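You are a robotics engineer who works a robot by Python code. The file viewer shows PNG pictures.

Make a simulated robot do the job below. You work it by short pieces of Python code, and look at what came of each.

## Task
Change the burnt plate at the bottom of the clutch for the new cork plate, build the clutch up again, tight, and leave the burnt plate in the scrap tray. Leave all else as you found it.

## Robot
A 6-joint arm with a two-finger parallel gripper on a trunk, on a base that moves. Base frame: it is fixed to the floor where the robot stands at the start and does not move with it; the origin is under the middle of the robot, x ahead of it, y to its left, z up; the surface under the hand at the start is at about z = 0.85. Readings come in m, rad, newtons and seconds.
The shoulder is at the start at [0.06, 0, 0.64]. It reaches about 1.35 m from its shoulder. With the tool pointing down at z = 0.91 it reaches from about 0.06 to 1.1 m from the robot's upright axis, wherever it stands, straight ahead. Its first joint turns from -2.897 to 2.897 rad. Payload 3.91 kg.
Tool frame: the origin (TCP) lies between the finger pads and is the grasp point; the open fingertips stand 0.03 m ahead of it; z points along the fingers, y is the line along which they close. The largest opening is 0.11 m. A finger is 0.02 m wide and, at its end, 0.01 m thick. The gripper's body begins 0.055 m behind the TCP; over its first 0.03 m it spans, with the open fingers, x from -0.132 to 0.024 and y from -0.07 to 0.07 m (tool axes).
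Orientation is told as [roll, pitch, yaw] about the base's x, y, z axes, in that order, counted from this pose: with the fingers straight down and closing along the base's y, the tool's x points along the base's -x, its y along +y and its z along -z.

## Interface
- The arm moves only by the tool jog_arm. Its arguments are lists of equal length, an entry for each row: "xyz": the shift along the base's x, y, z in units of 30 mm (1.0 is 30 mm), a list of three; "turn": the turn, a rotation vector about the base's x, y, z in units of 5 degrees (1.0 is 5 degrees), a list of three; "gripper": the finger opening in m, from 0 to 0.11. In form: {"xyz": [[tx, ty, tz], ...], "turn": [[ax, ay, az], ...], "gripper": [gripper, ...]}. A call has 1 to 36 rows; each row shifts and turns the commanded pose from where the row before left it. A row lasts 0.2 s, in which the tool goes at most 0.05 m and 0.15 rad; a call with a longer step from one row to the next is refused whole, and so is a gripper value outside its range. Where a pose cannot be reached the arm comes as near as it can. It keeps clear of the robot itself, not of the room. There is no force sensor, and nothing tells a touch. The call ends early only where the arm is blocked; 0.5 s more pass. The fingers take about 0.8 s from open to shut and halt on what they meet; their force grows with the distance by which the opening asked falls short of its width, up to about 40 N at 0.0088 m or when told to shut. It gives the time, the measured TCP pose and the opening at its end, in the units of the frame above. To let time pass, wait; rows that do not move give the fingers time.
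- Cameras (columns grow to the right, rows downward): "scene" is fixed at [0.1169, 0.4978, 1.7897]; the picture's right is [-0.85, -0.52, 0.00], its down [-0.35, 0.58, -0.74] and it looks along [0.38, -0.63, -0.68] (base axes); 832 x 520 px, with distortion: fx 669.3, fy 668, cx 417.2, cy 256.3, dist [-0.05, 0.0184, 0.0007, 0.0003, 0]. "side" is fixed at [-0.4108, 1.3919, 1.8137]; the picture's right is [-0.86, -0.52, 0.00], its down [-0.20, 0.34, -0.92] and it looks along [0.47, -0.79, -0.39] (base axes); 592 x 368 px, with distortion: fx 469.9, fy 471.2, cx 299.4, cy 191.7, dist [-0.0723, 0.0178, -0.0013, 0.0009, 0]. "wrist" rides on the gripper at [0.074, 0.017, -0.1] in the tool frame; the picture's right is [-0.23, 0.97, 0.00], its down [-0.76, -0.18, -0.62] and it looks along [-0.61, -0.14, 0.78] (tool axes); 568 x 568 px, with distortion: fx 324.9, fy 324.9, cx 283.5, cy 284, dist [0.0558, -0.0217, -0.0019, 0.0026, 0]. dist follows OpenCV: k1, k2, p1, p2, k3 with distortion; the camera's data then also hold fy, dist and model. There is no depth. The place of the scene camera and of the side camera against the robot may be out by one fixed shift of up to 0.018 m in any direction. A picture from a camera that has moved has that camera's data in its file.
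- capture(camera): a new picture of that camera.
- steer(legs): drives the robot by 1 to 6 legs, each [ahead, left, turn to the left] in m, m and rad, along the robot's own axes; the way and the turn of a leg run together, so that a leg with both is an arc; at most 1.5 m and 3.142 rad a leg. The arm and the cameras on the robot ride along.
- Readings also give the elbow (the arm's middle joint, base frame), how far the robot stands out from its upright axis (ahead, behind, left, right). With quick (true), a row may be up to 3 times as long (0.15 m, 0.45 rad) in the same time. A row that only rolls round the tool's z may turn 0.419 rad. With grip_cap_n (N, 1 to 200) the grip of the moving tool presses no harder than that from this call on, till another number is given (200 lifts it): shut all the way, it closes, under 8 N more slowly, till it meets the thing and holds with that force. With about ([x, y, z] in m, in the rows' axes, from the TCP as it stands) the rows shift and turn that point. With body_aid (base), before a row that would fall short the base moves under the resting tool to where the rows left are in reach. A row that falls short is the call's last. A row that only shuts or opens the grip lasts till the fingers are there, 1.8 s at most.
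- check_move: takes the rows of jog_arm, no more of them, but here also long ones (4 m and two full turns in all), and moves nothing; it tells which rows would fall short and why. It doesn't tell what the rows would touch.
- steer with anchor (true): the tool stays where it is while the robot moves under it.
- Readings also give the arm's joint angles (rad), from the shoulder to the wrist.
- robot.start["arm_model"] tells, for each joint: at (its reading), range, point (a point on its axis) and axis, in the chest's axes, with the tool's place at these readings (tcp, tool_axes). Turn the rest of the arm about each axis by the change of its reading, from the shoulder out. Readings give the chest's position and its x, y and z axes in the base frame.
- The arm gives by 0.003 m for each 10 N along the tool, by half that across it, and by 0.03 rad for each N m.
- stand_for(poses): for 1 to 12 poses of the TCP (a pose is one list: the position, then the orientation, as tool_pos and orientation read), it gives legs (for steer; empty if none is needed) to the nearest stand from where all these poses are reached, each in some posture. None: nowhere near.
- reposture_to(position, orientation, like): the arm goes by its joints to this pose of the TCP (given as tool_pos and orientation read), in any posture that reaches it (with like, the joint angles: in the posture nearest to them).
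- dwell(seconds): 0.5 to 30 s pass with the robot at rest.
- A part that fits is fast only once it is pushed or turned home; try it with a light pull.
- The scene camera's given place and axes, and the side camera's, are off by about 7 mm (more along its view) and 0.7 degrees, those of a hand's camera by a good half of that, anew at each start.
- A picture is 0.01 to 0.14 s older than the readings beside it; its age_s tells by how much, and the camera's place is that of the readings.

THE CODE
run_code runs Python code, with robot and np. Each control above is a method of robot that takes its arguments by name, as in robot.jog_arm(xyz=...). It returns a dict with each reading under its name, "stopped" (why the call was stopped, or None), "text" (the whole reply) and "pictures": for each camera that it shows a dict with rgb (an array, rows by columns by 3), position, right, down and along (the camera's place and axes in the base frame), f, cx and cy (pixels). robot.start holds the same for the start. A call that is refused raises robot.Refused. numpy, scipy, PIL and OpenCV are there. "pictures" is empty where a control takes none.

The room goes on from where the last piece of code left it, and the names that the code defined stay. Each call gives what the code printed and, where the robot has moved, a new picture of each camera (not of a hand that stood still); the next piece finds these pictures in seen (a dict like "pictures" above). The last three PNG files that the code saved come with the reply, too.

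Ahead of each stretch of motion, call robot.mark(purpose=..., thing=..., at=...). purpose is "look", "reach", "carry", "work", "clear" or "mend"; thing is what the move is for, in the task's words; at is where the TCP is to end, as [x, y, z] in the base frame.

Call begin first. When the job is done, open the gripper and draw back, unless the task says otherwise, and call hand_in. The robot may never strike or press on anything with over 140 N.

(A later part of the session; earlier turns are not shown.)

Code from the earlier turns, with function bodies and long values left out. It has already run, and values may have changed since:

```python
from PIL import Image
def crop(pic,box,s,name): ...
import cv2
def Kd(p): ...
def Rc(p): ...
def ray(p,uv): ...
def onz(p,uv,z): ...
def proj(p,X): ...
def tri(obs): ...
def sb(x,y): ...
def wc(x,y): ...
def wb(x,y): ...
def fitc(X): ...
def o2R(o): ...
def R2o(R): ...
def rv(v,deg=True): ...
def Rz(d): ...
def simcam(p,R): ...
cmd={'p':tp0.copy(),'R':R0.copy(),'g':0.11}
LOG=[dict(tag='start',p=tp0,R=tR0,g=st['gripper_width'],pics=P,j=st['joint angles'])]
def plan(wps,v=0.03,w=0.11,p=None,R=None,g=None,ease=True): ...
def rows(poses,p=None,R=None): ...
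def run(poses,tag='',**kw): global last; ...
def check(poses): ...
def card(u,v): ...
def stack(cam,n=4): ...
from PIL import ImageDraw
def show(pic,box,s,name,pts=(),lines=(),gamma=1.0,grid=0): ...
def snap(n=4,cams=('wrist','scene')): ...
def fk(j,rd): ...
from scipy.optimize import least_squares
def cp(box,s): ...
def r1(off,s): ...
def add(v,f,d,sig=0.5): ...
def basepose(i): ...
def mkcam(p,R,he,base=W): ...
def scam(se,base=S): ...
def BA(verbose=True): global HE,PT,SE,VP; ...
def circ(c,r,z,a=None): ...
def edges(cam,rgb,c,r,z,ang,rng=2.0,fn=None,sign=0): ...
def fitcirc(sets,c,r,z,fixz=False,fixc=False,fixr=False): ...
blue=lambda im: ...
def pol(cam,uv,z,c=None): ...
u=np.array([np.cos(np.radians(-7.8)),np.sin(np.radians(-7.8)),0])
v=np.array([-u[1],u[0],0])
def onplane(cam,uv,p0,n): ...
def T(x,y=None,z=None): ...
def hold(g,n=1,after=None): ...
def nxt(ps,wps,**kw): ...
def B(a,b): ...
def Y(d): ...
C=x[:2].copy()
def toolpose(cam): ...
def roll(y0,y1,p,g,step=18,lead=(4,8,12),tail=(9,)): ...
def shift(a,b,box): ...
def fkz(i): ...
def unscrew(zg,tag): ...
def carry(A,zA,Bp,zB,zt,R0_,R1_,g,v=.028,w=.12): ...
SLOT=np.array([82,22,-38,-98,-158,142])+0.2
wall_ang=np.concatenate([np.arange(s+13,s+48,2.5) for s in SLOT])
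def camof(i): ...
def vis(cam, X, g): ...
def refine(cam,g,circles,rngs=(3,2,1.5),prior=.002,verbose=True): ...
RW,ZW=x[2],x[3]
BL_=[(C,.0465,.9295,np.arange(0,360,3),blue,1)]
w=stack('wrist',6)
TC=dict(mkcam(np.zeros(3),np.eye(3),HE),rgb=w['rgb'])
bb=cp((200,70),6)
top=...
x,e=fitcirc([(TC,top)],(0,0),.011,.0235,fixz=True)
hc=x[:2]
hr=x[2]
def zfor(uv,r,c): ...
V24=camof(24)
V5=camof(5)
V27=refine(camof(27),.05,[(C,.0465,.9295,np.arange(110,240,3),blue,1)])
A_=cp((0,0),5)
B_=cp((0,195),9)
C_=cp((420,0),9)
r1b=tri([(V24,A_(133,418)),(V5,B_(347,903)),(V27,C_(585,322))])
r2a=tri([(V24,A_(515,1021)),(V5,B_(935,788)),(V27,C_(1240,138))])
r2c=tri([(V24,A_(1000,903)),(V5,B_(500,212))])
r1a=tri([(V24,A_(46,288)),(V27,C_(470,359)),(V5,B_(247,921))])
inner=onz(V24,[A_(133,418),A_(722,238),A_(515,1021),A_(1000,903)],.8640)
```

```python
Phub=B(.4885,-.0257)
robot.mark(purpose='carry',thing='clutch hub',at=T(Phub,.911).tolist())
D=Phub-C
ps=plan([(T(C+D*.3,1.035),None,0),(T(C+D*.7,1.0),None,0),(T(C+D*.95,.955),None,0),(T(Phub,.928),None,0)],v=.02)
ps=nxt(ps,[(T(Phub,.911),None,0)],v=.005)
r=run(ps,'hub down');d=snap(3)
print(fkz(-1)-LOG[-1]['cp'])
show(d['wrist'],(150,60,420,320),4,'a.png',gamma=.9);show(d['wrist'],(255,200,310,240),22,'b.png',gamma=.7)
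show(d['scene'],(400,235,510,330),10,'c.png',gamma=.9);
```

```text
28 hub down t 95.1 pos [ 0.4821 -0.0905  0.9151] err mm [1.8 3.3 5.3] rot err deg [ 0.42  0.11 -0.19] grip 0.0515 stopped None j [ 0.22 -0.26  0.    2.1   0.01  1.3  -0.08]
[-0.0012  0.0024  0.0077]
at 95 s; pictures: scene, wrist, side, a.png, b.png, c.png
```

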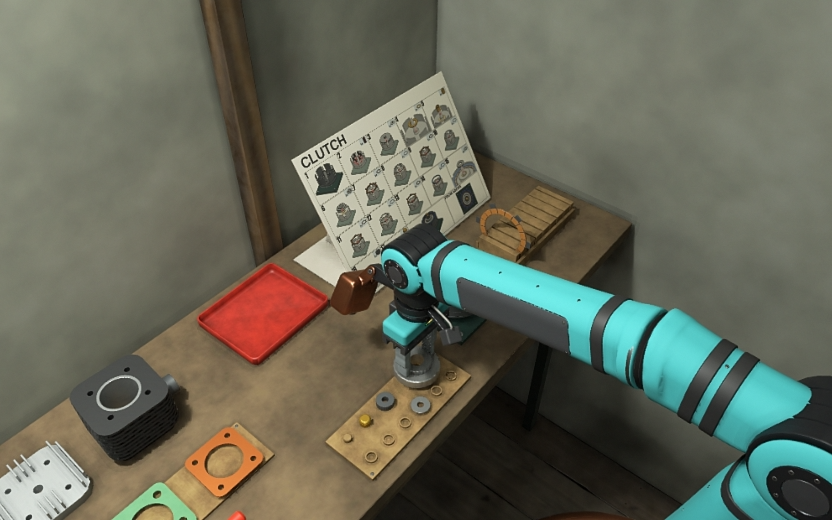

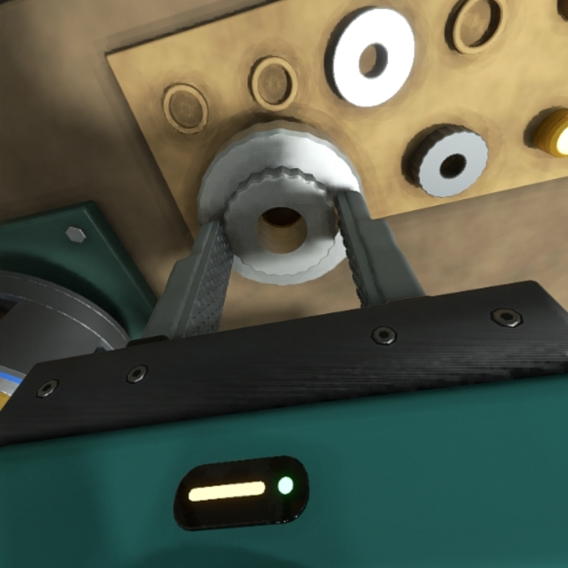

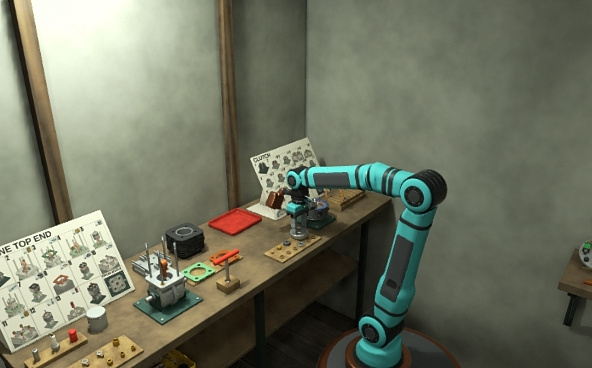

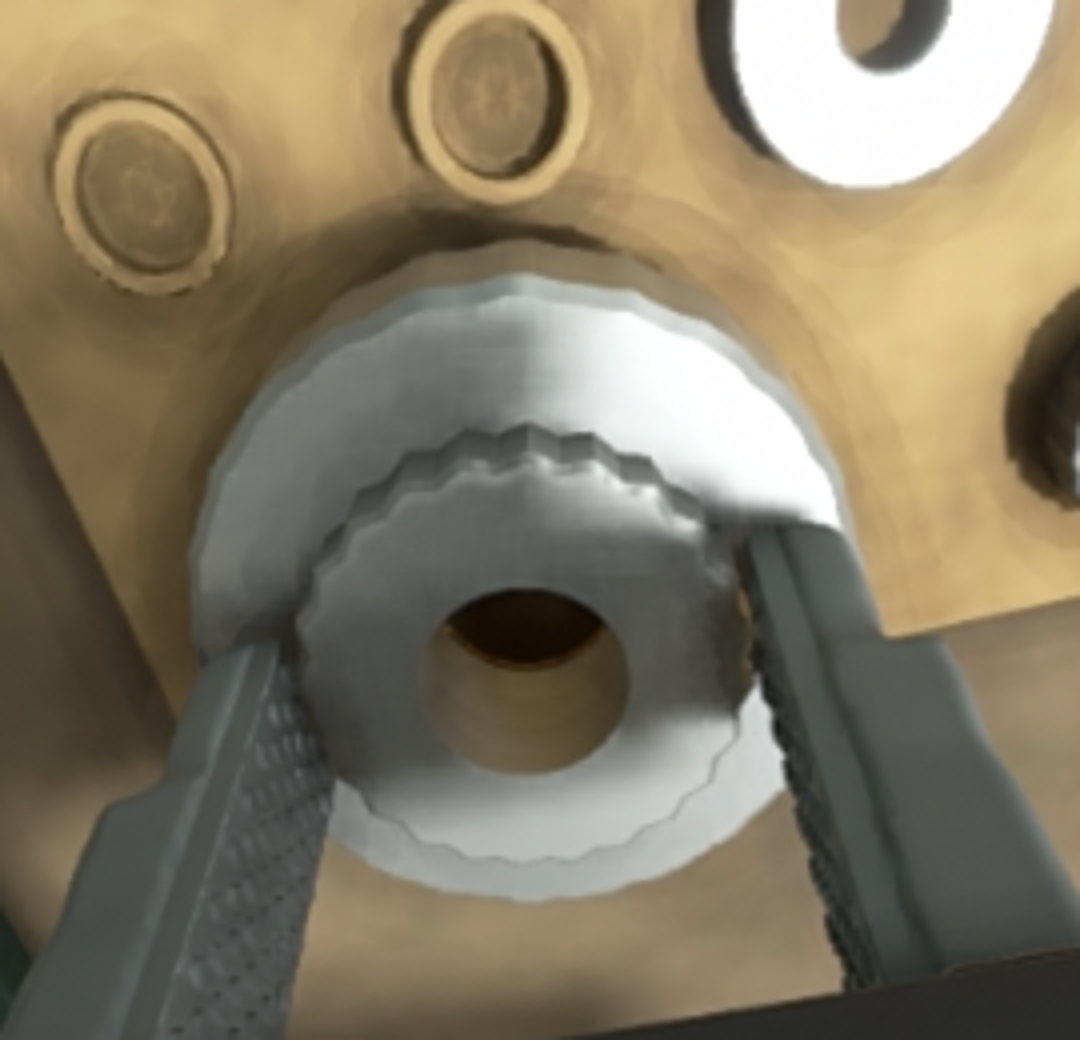

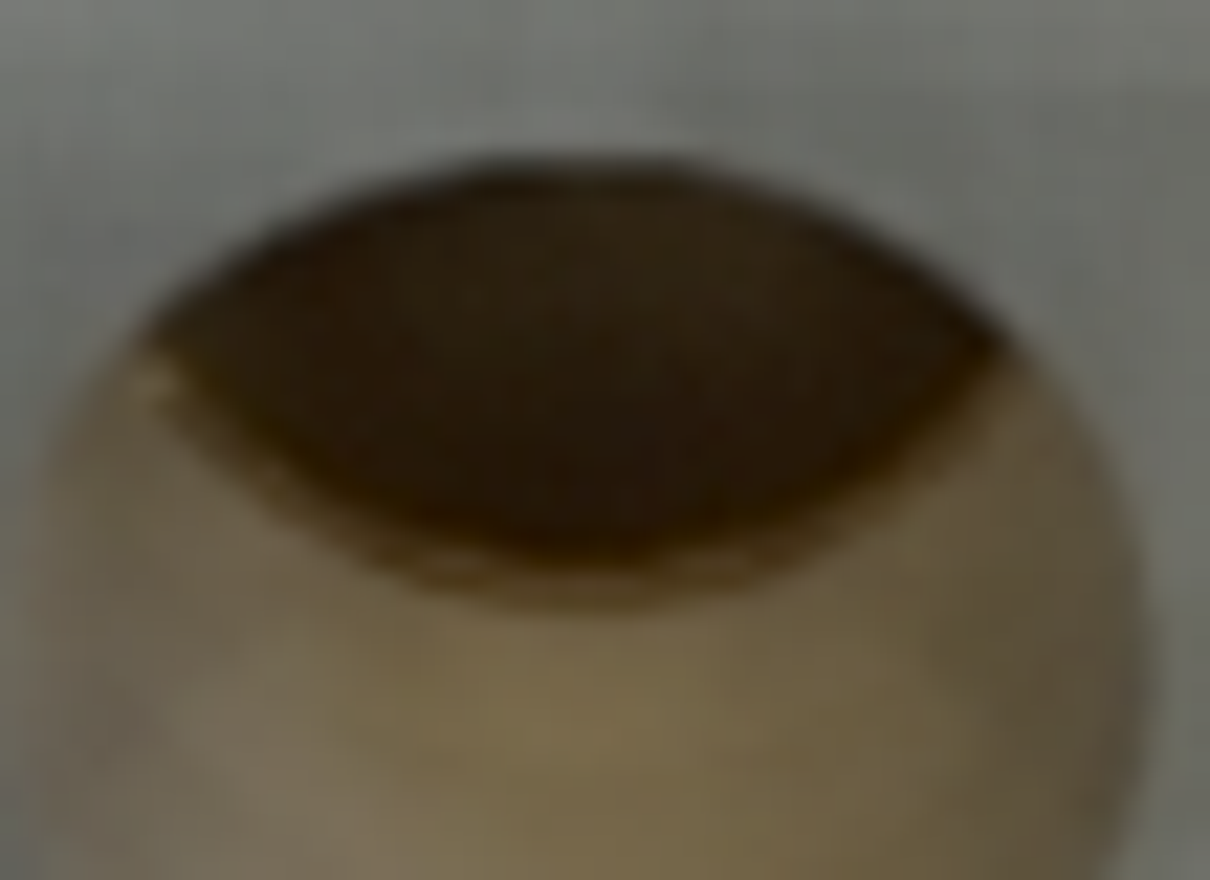

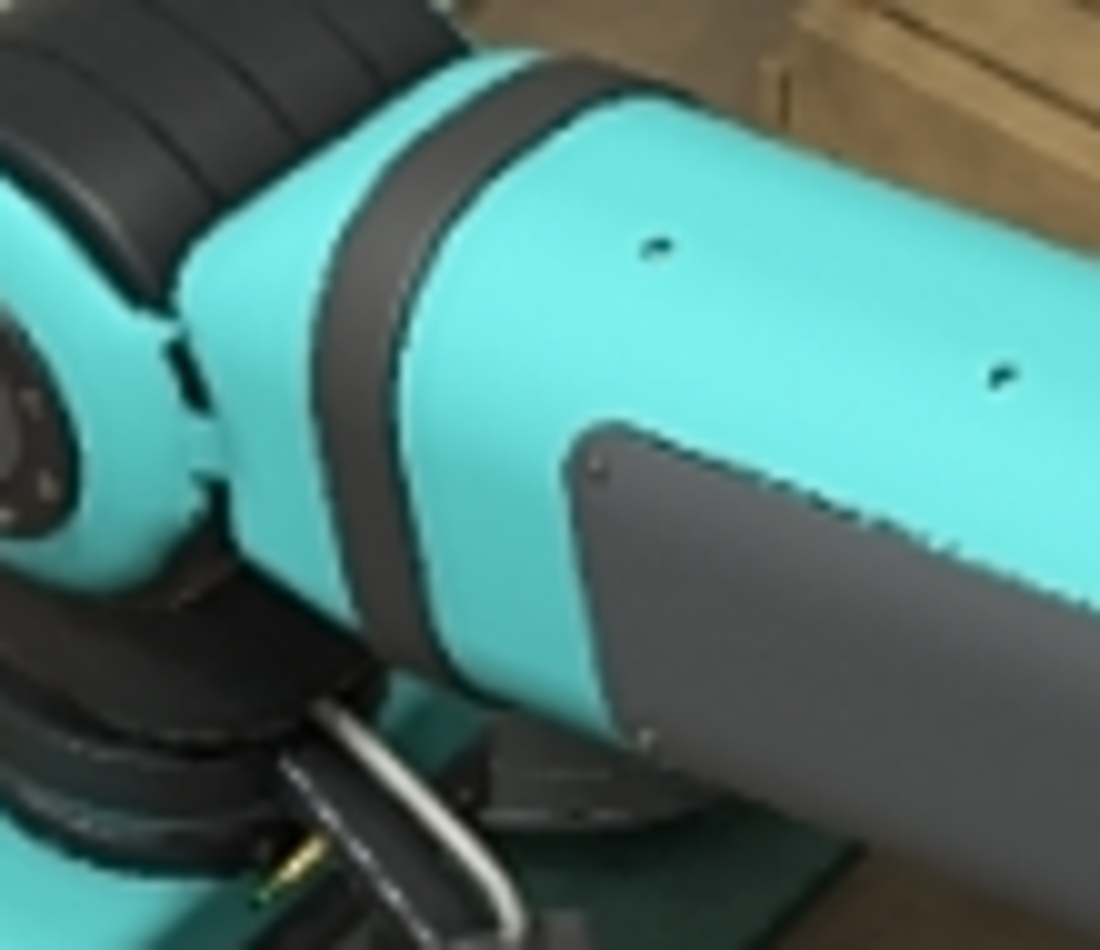

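```python
ZHUB=.9155
robot.mark(purpose='clear',thing='clutch hub',at=T(Phub,.94).tolist())
ps=[(T(Phub,.9148),Y(-8),0)];ps+=hold(.064,2,ps)
r=run(ps,'release hub');d=snap(2);show(d['wrist'],(150,60,420,320),3,'c.png',gamma=.9)
robot.mark(purpose='reach',thing='blue retaining ring',at=T(C,.956).tolist())
Cq=C+[-.0008,0]
ps=plan([(T(Phub,.945),None,.064),(T(Phub+(C-Phub)*.2,.99),None,.064),(T(Phub+(C-Phub)*.7,1.012),None,.064),(T(Cq,1.005),None,.064)],v=.028)
r=run(ps,'above ring');d=snap(4);V=refine(camof(-1),.064,BL_); print(toolpose(V)[0]-cmd['p'])
show(d['wrist'],(170,45,400,285),5.5,'a.png',gamma=1,grid=20)
show(d['scene'],(400,235,510,330),10,'b.png',gamma=.9);
```

```text
29 release hub t 96.4 pos [ 0.481  -0.0902  0.9144] err mm [0.7 3.6 0.8] rot err deg [-0.13 -0.1  -0.25] grip 0.0638 stopped None j [ 0.21 -0.27  0.    2.11 -0.    1.3  -0.07]
30 above ring t 99.8 pos [ 0.5053 -0.265   1.0059] err mm [0.6 2.9 2.1] rot err deg [-0.13 -0.1  -0.25] grip 0.0638 stopped None j [ 0.54 -0.13  0.    1.83  0.    1.44 -0.39]
refine shift mm [0.63 0.82 0.72] n 110 med 0.12
[0.0011 0.0034 0.0023]
at 100 s; pictures: scene, wrist, side, c.png, a.png, b.png
```

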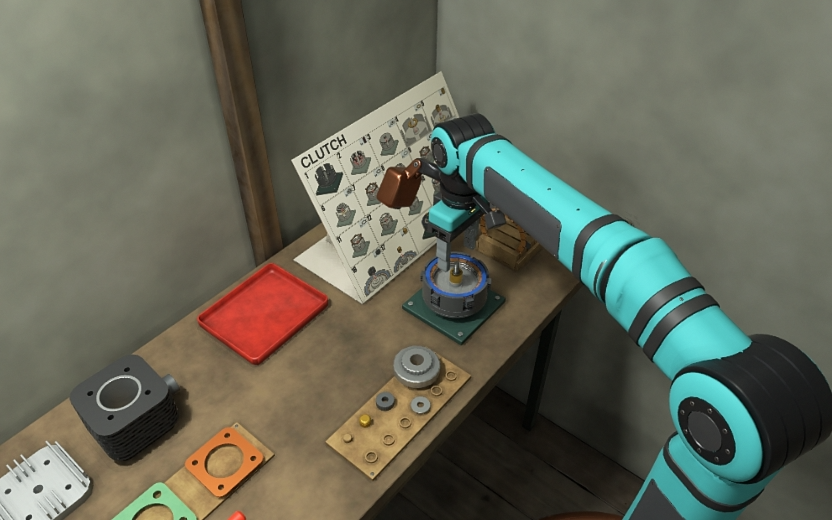

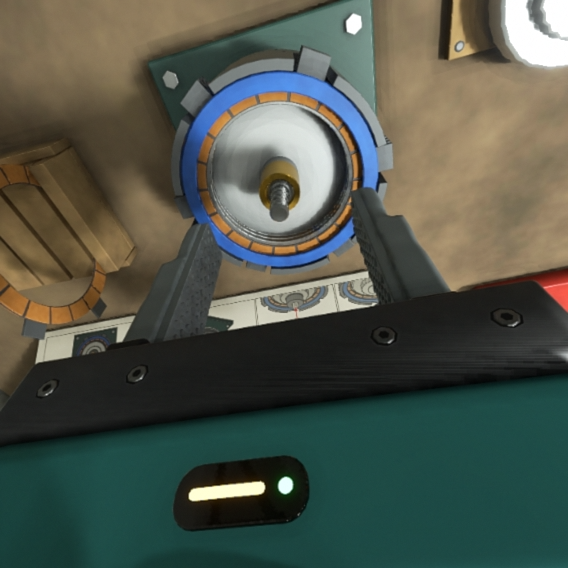

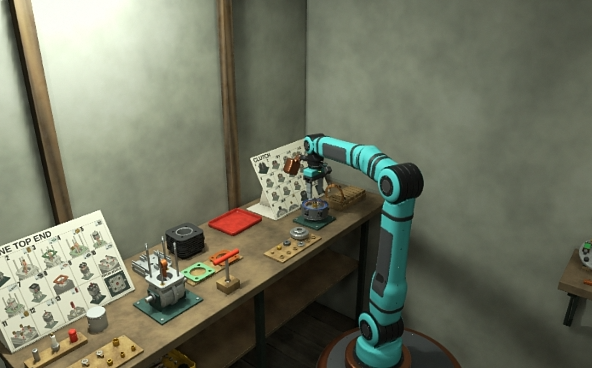

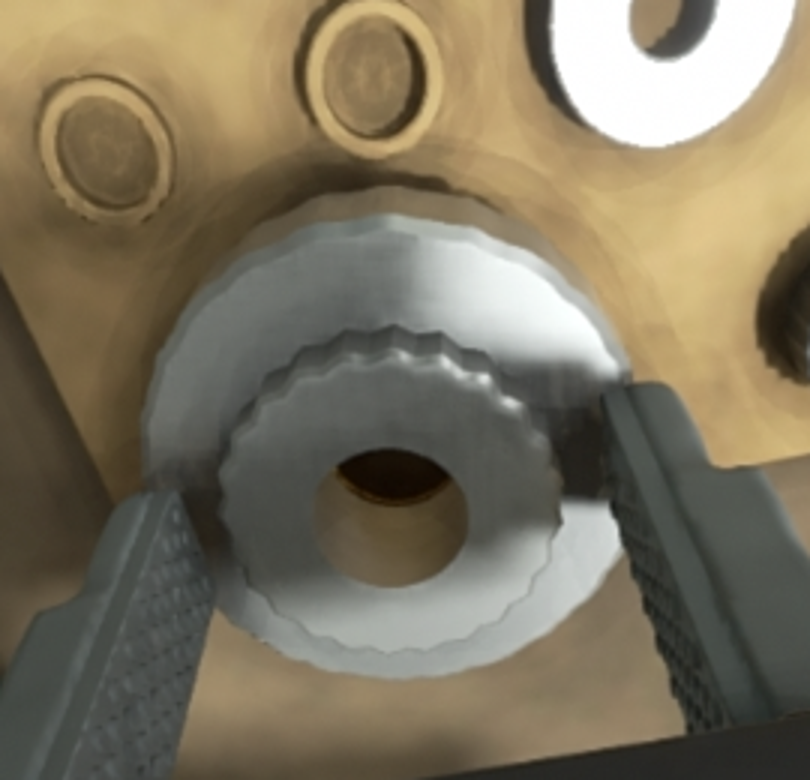

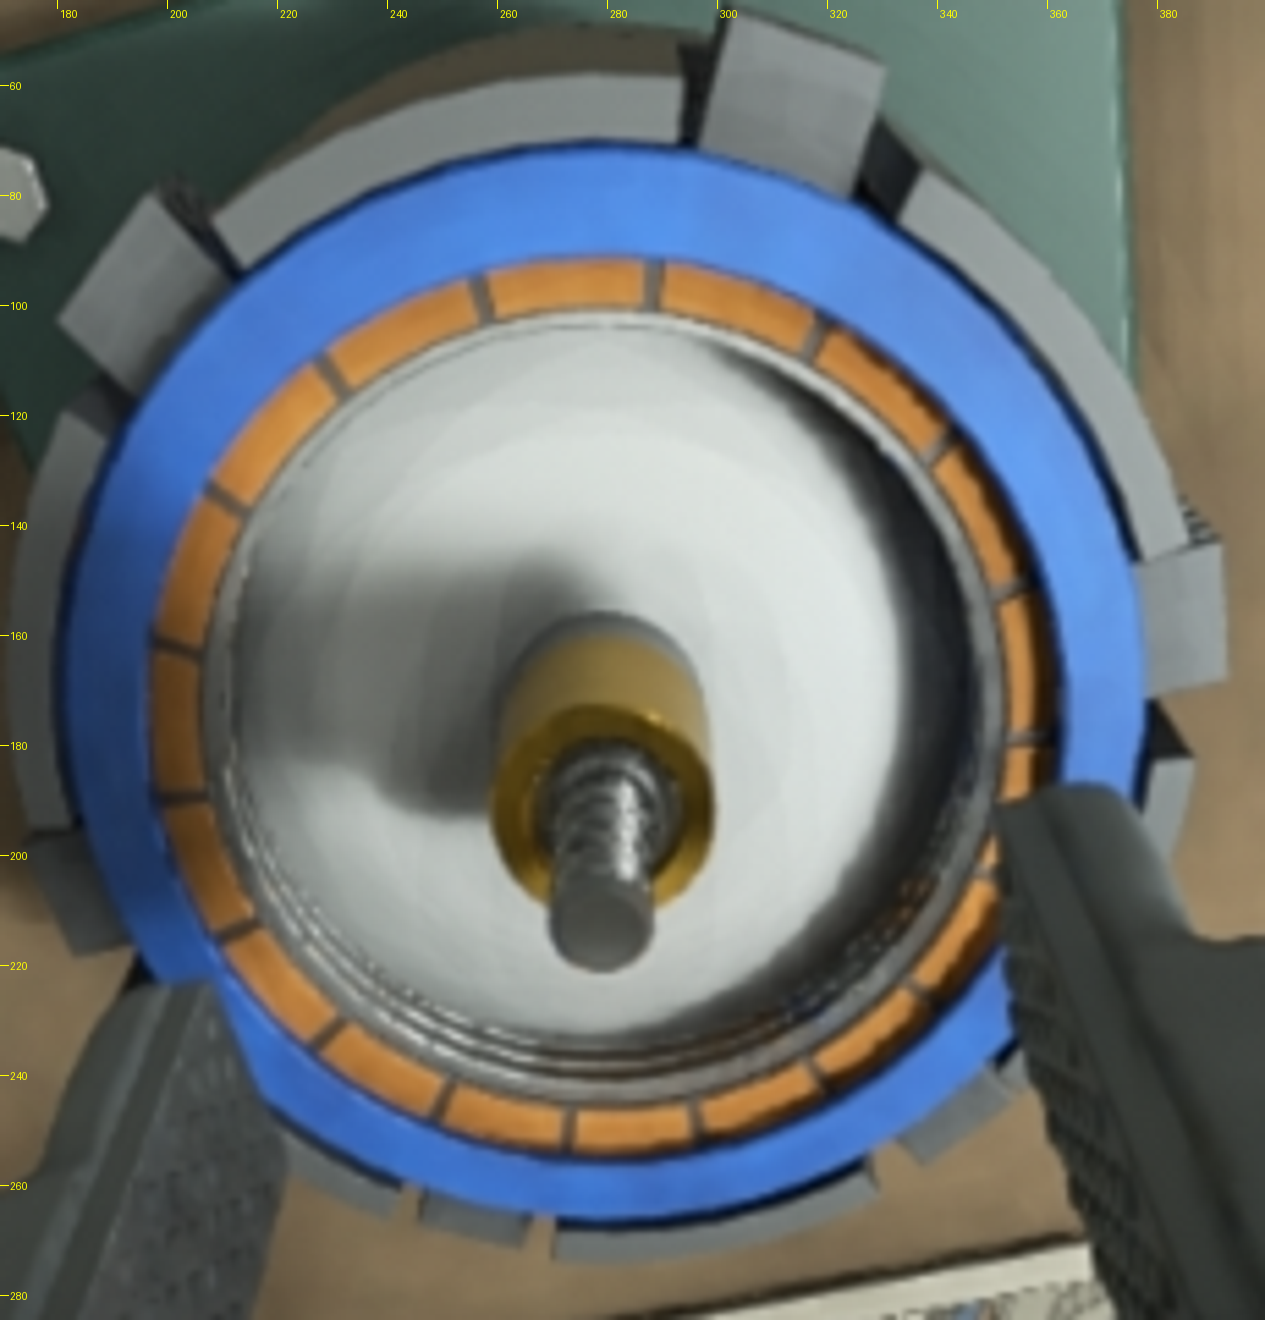

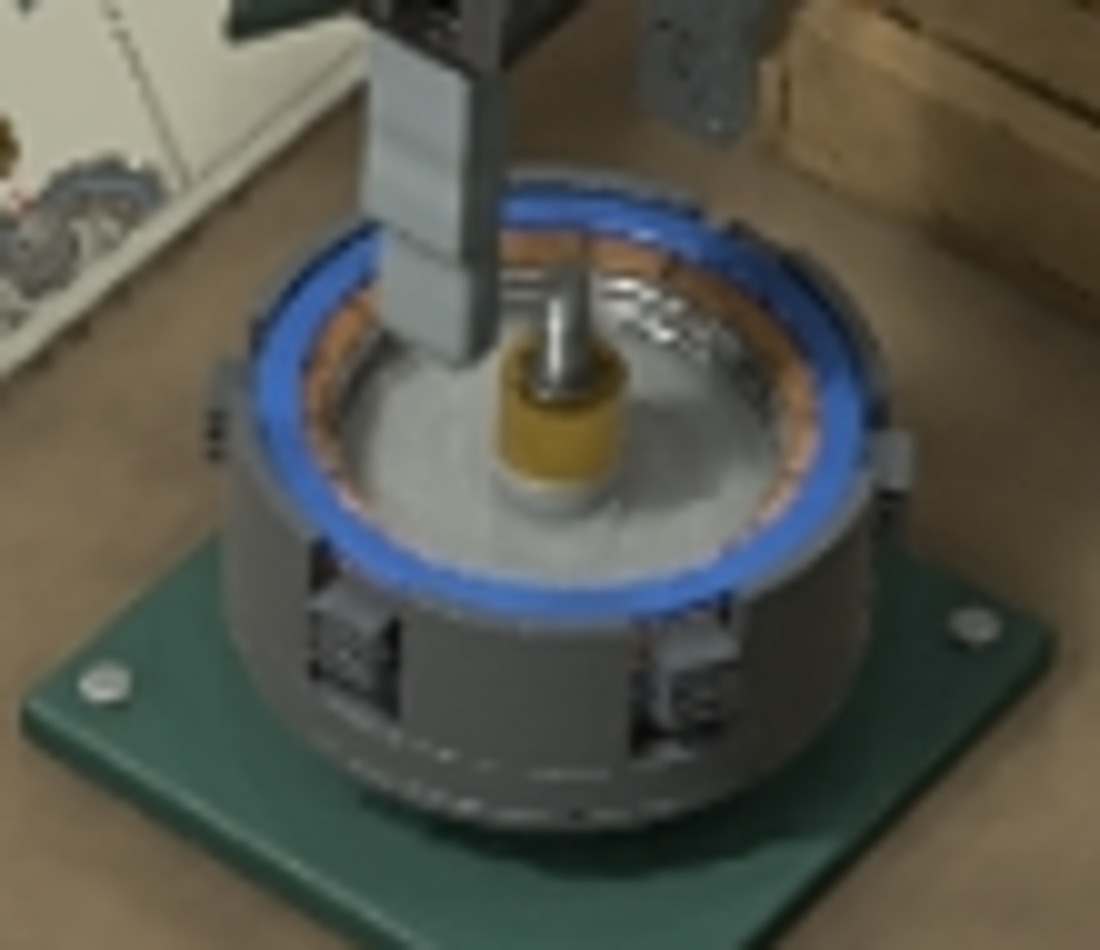

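```python
V30=refine(camof(30),.064,[(C,RW,ZW,wall_ang,None,0)]+BL_);print(toolpose(V30)[0]-cmd['p'])
V2r=refine(camof(2),.11,[(C,RW,ZW,wall_ang,None,0)]+BL_)
orange=lambda im:im[...,0]-im[...,2]
def fitring(Vs,r,z,ang,fn,sg,rng=2,fixc=True,g=.064):
    c=C
    for rg in (rng,1.2):
        sets=[]
        for V in Vs:
            a=np.array(ang,float);a=a[vis(V,circ(c,r,z,a),g)];sets.append((V,edges(V,V['rgb'],c,r,z,a,rg,fn,sg)))
        x,e=fitcirc(sets,c,r,z,fixc=fixc);r,z=x[2],x[3]
        if not fixc: c=x[:2]
    return np.round(np.r_[c,r,z,e],4)
print('cork inner',fitring([V30],.0417,.9255,range(0,360,3),orange,1))
print('blue inner near',fitring([V30],.0467,.93,range(100,245,2),blue,1))
print('blue inner far',fitring([V30],.0467,.927,range(-80,40,2),blue,1))
print('blue outer',fitring([V30],.0545,.93,np.concatenate([np.arange(s-5,s+6,2) for s in SLOT]),blue,-1))
b30=cp((170,45),5.5)
def zf(V,uv,r,c=C): return [round(least_squares(lambda z:np.linalg.norm(onz(V,q,z[0])[0,:2]-c)-r,[.92]).x[0],4) for q in uv]
print('steel inner',pol(V30,[b30(*p) for p in ((605,327),(222,700),(985,700),(605,1084))],.923))
print('bush top',pol(V30,[b30(*p) for p in ((605,704),(492,810),(717,810))],.938))
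print('boss base',zf(V30,[b30(603,612)],.011),zf(V30,[b30(603,634)],.0115))
show(V30,(240,220,320,262),18,'a.png',gamma=1,grid=10,lines=[proj(V30,circ(C,.0398,z,np.arange(-30,-22))) for z in (.911,.915,.919,.923)])
V28=camof(28);show(V28,(0,250,150,420),8,'b.png',gamma=.6);
```

```text
refine shift mm [0.63 0.85 0.55] n 170 med 0.09
[0.0011 0.0035 0.0022]
refine shift mm [-0.34  0.09 -0.27] n 204 med 0.09
cork inner [ 0.5057 -0.2659  0.0422  0.9254  0.0961]
blue inner near [ 0.5057 -0.2659  0.0465  0.93    0.074 ]
blue inner far [ 0.5057 -0.2659  0.048   0.9267  0.1782]
blue outer [ 0.5057 -0.2659  0.0545  0.9303  0.0715]
steel inner [[40.1, 158.3], [40.4, -120.3], [40.0, 77.4], [39.8, -21.8]]
bush top [[11.3, 157.9], [11.2, -115.6], [11.3, 72.6]]
boss base [np.float64(0.9097)] [np.float64(0.9184)]
at 100 s; pictures: a.png, b.png
```

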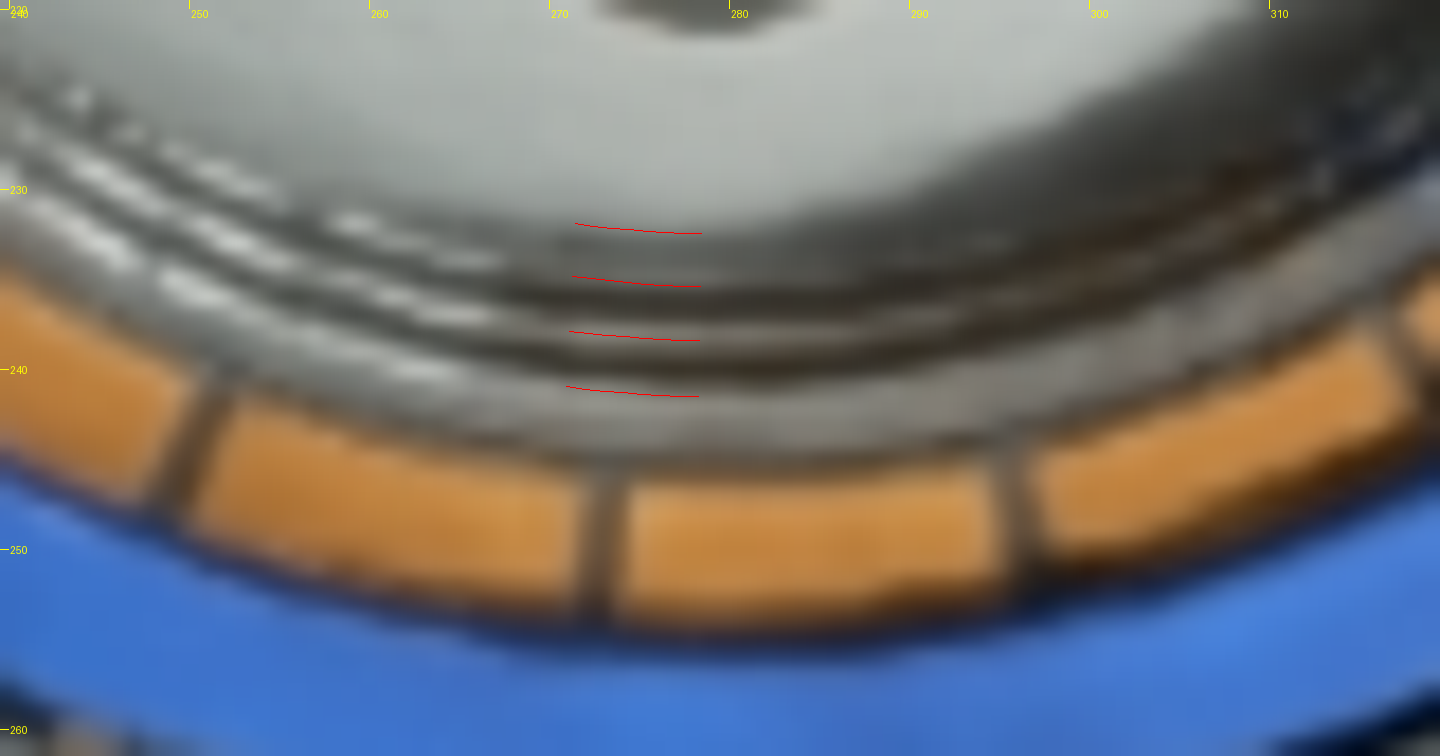

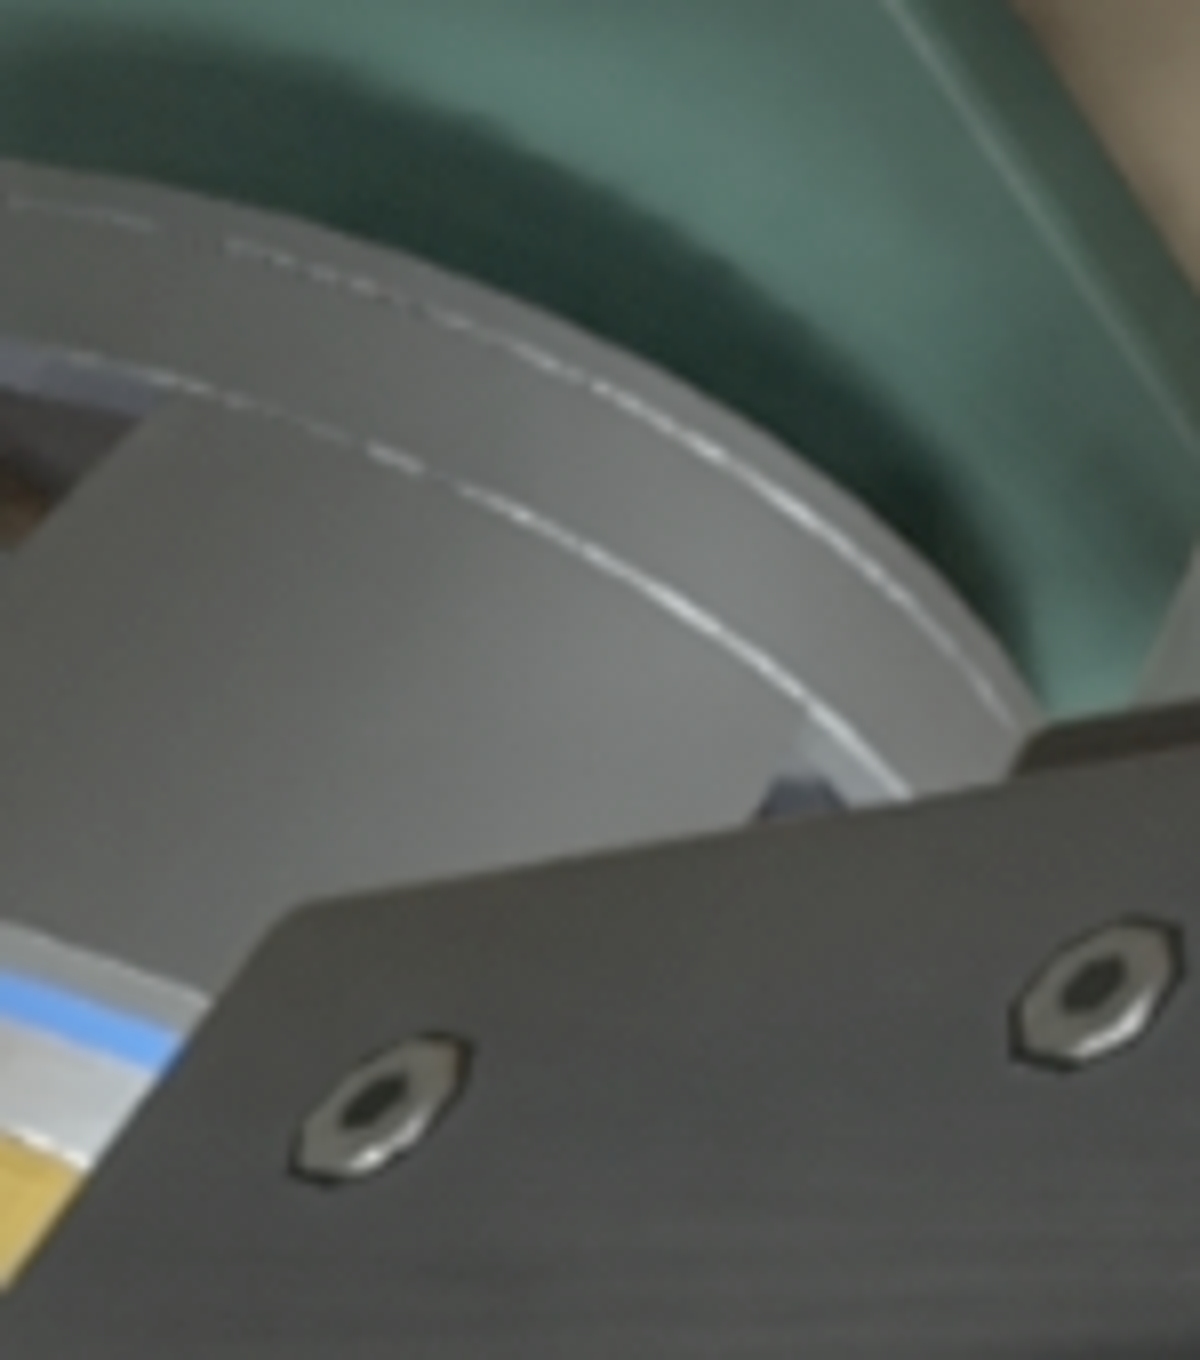

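```python
def rectify(pic,x,y0,y1,z0,z1,s=30):
    ys=np.arange(y0,y1,.001/s);zs=np.arange(z0,z1,.001/s);Yy,Zz=np.meshgrid(ys,zs)
    uv=proj(TC,np.c_[np.full(Yy.size,x),Yy.ravel(),Zz.ravel()]).reshape(*Yy.shape,2).astype(np.float32)
    im=Image.fromarray((255*(cv2.remap(pic['rgb'],uv[...,0],uv[...,1],cv2.INTER_CUBIC)/255.)**.6).astype(np.uint8));d=ImageDraw.Draw(im)
    for k in range(int(round(y0*1e3)),int(y1*1e3)+1):
        if k%5==0: X=(k-y0*1e3)*s; d.line([(X,0),(X,im.height)],fill=(255,0,0)); d.text((X+2,2),str(k),fill=(255,255,0))
    for k in range(int(round(z0*1e3)),int(z1*1e3)+1):
        if k%5==0: X=(k-z0*1e3)*s; d.line([(0,X),(im.width,X)],fill=(255,0,0)); d.text((2,X+2),str(k),fill=(255,255,0))
    return im
a=rectify(LOG[1]['pics']['wrist'],.0095,.050,.076,0,.035,24);b=rectify(LOG[1]['pics']['wrist'],.0095,-.076,-.050,0,.035,24)
im=Image.new('RGB',(a.width+b.width,a.height));im.paste(b,(0,0));im.paste(a,(b.width,0));im.save('a.png')
a=rectify(LOG[5]['pics']['wrist'],.0095,-.028,.028,0,.035,24);a.save('b.png')
```

```text
at 100 s; pictures: a.png, b.png
```

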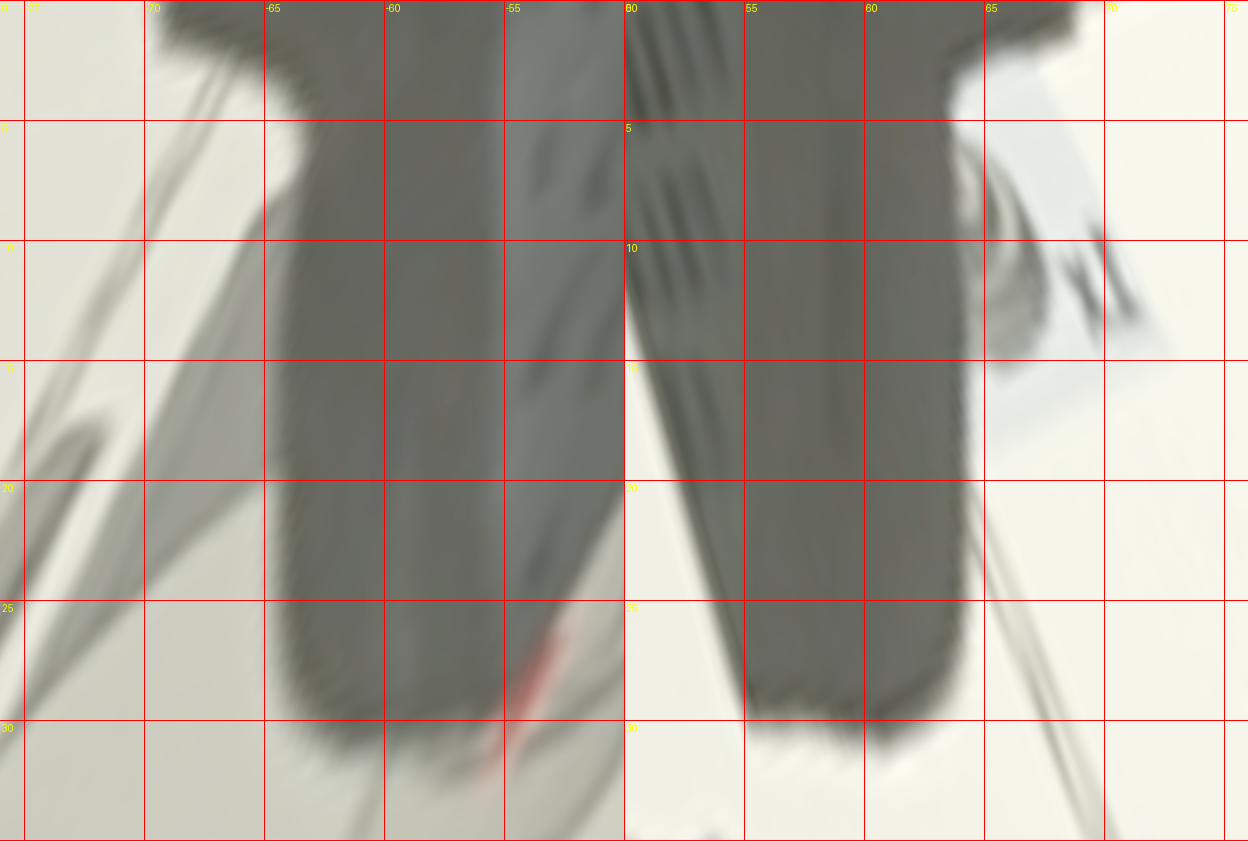

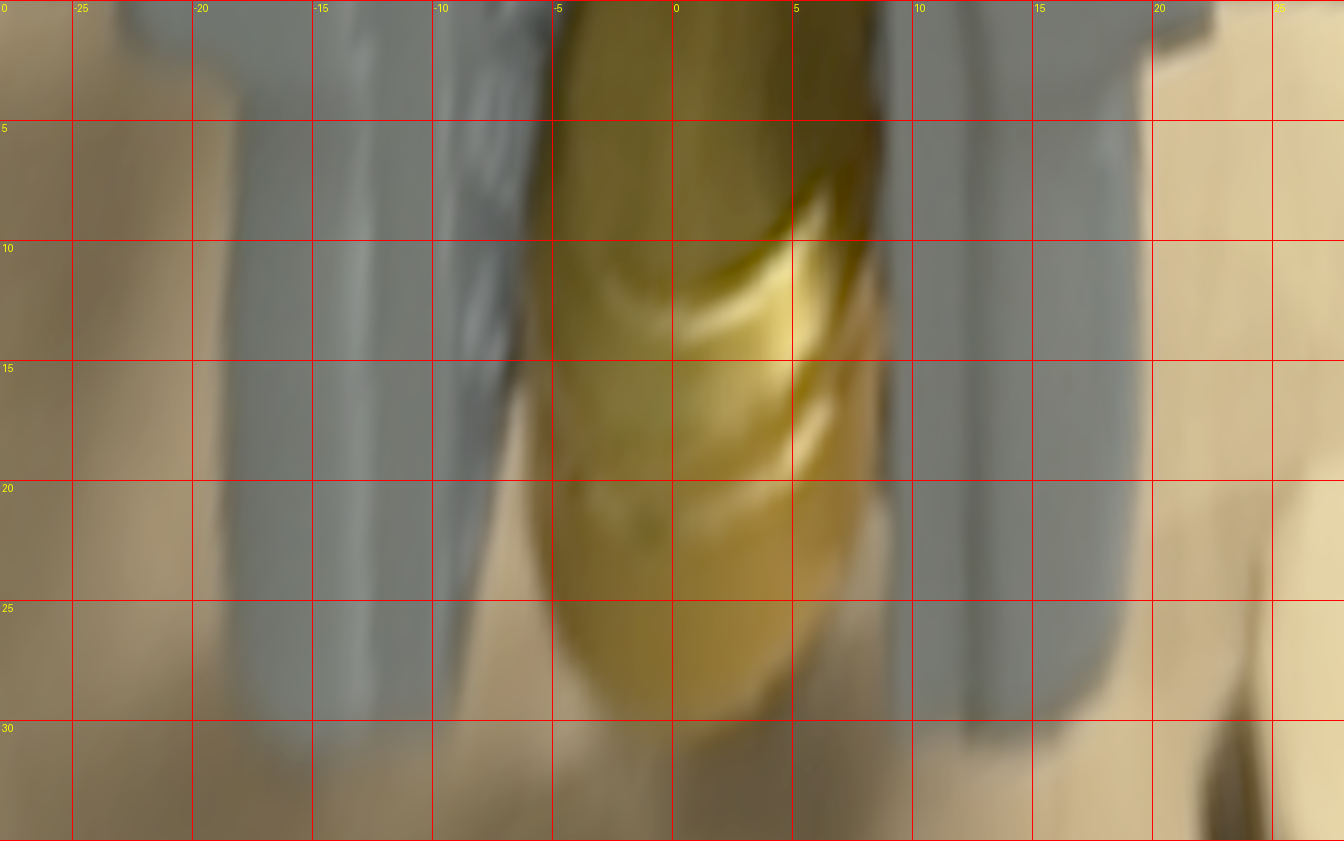

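```python
RIM=[(C,RW,ZW,wall_ang,None,0)]
OFF=np.array([.0009,.003,.0018])
robot.mark(purpose='reach',thing='blue retaining ring',at=T(C,.9556).tolist())
ps=plan([(T(C,.968),None,.068)],v=.014);ps=nxt(ps,[(T(C,.9556),None,.068)],v=.005);ps+=hold(.068,1,ps)+hold(.095,1,ps)
r=run(ps,'spread in ring');d=snap(3);V=refine(camof(-1),last['gripper_width'],RIM); print(toolpose(V)[0])
show(d['wrist'],(130,50,440,330),4,'a.png',gamma=.8)
```

```text
31 spread in ring t 107.0 pos [ 0.5071 -0.2658  0.9572] err mm [2.3 3.1 3.4] rot err deg [ 0.03  0.23 -0.19] grip 0.0761 stopped None j [ 0.54 -0.12  0.    1.91  0.    1.36 -0.39]
refine shift mm [-0.08  0.18  1.26] n 50 med 0.05
[ 0.5059 -0.2657  0.9576]
at 109 s; pictures: scene, wrist, side, a.png
```

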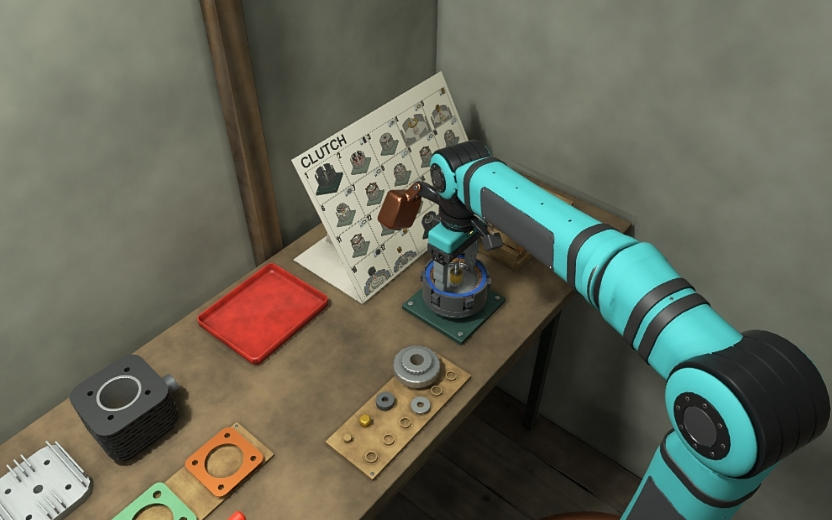

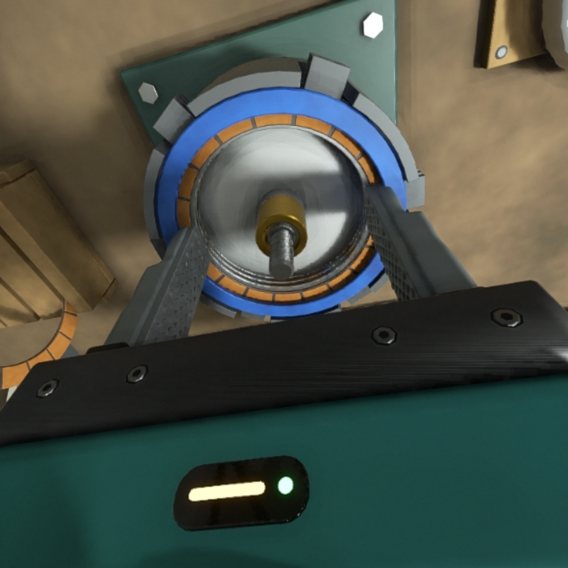

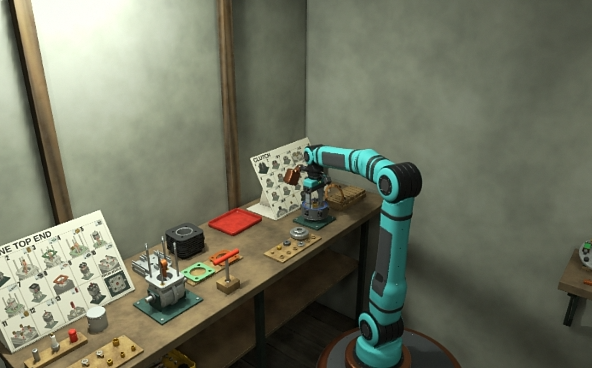

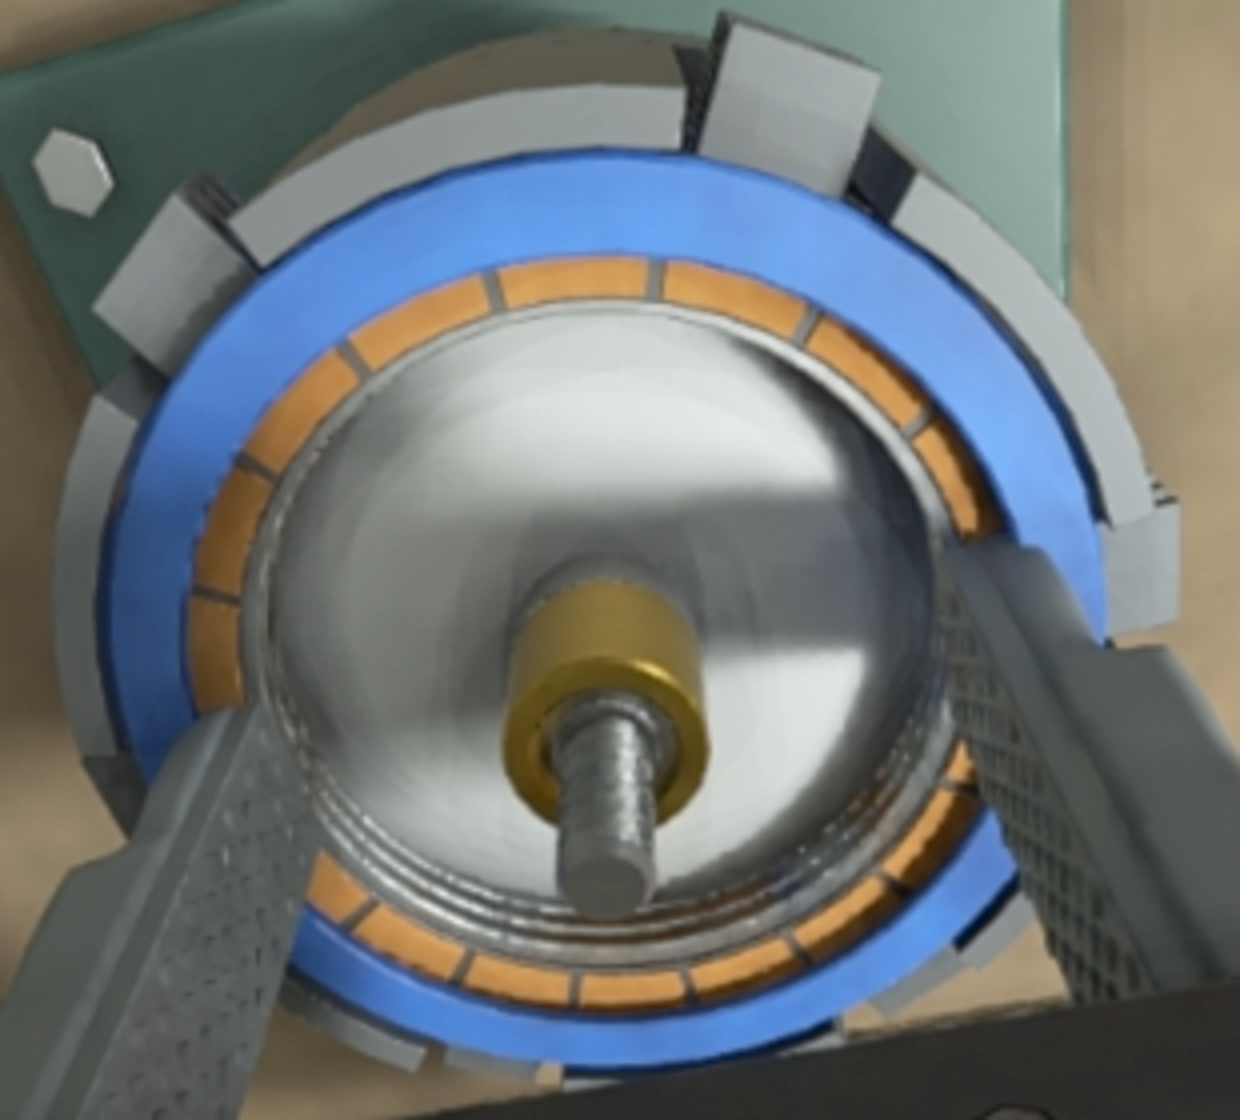

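```python
robot.mark(purpose='work',thing='blue retaining ring',at=T(C,.968).tolist())
r=run(plan([(T(C,.968),None,.095)],v=.0025,ease=False),'pull ring');d=snap(3);V=refine(camof(-1),last['gripper_width'],RIM); print(toolpose(V)[0])
show(d['wrist'],(130,50,440,330),4,'a.png',gamma=.8);show(d['scene'],(400,235,510,330),10,'b.png',gamma=.9);
```

```text
32 pull ring t 111.0 pos [ 0.5062 -0.2648  0.9688] err mm [1.4 4.1 2.6] rot err deg [ 0.15  0.21 -0.19] grip 0.0761 stopped None j [ 0.54 -0.13  0.    1.89  0.    1.38 -0.39]
refine shift mm [-0.1   0.33 -1.81] n 50 med 0.21
[ 0.5059 -0.2652  0.9665]
at 113 s; pictures: scene, wrist, side, a.png, b.png
```

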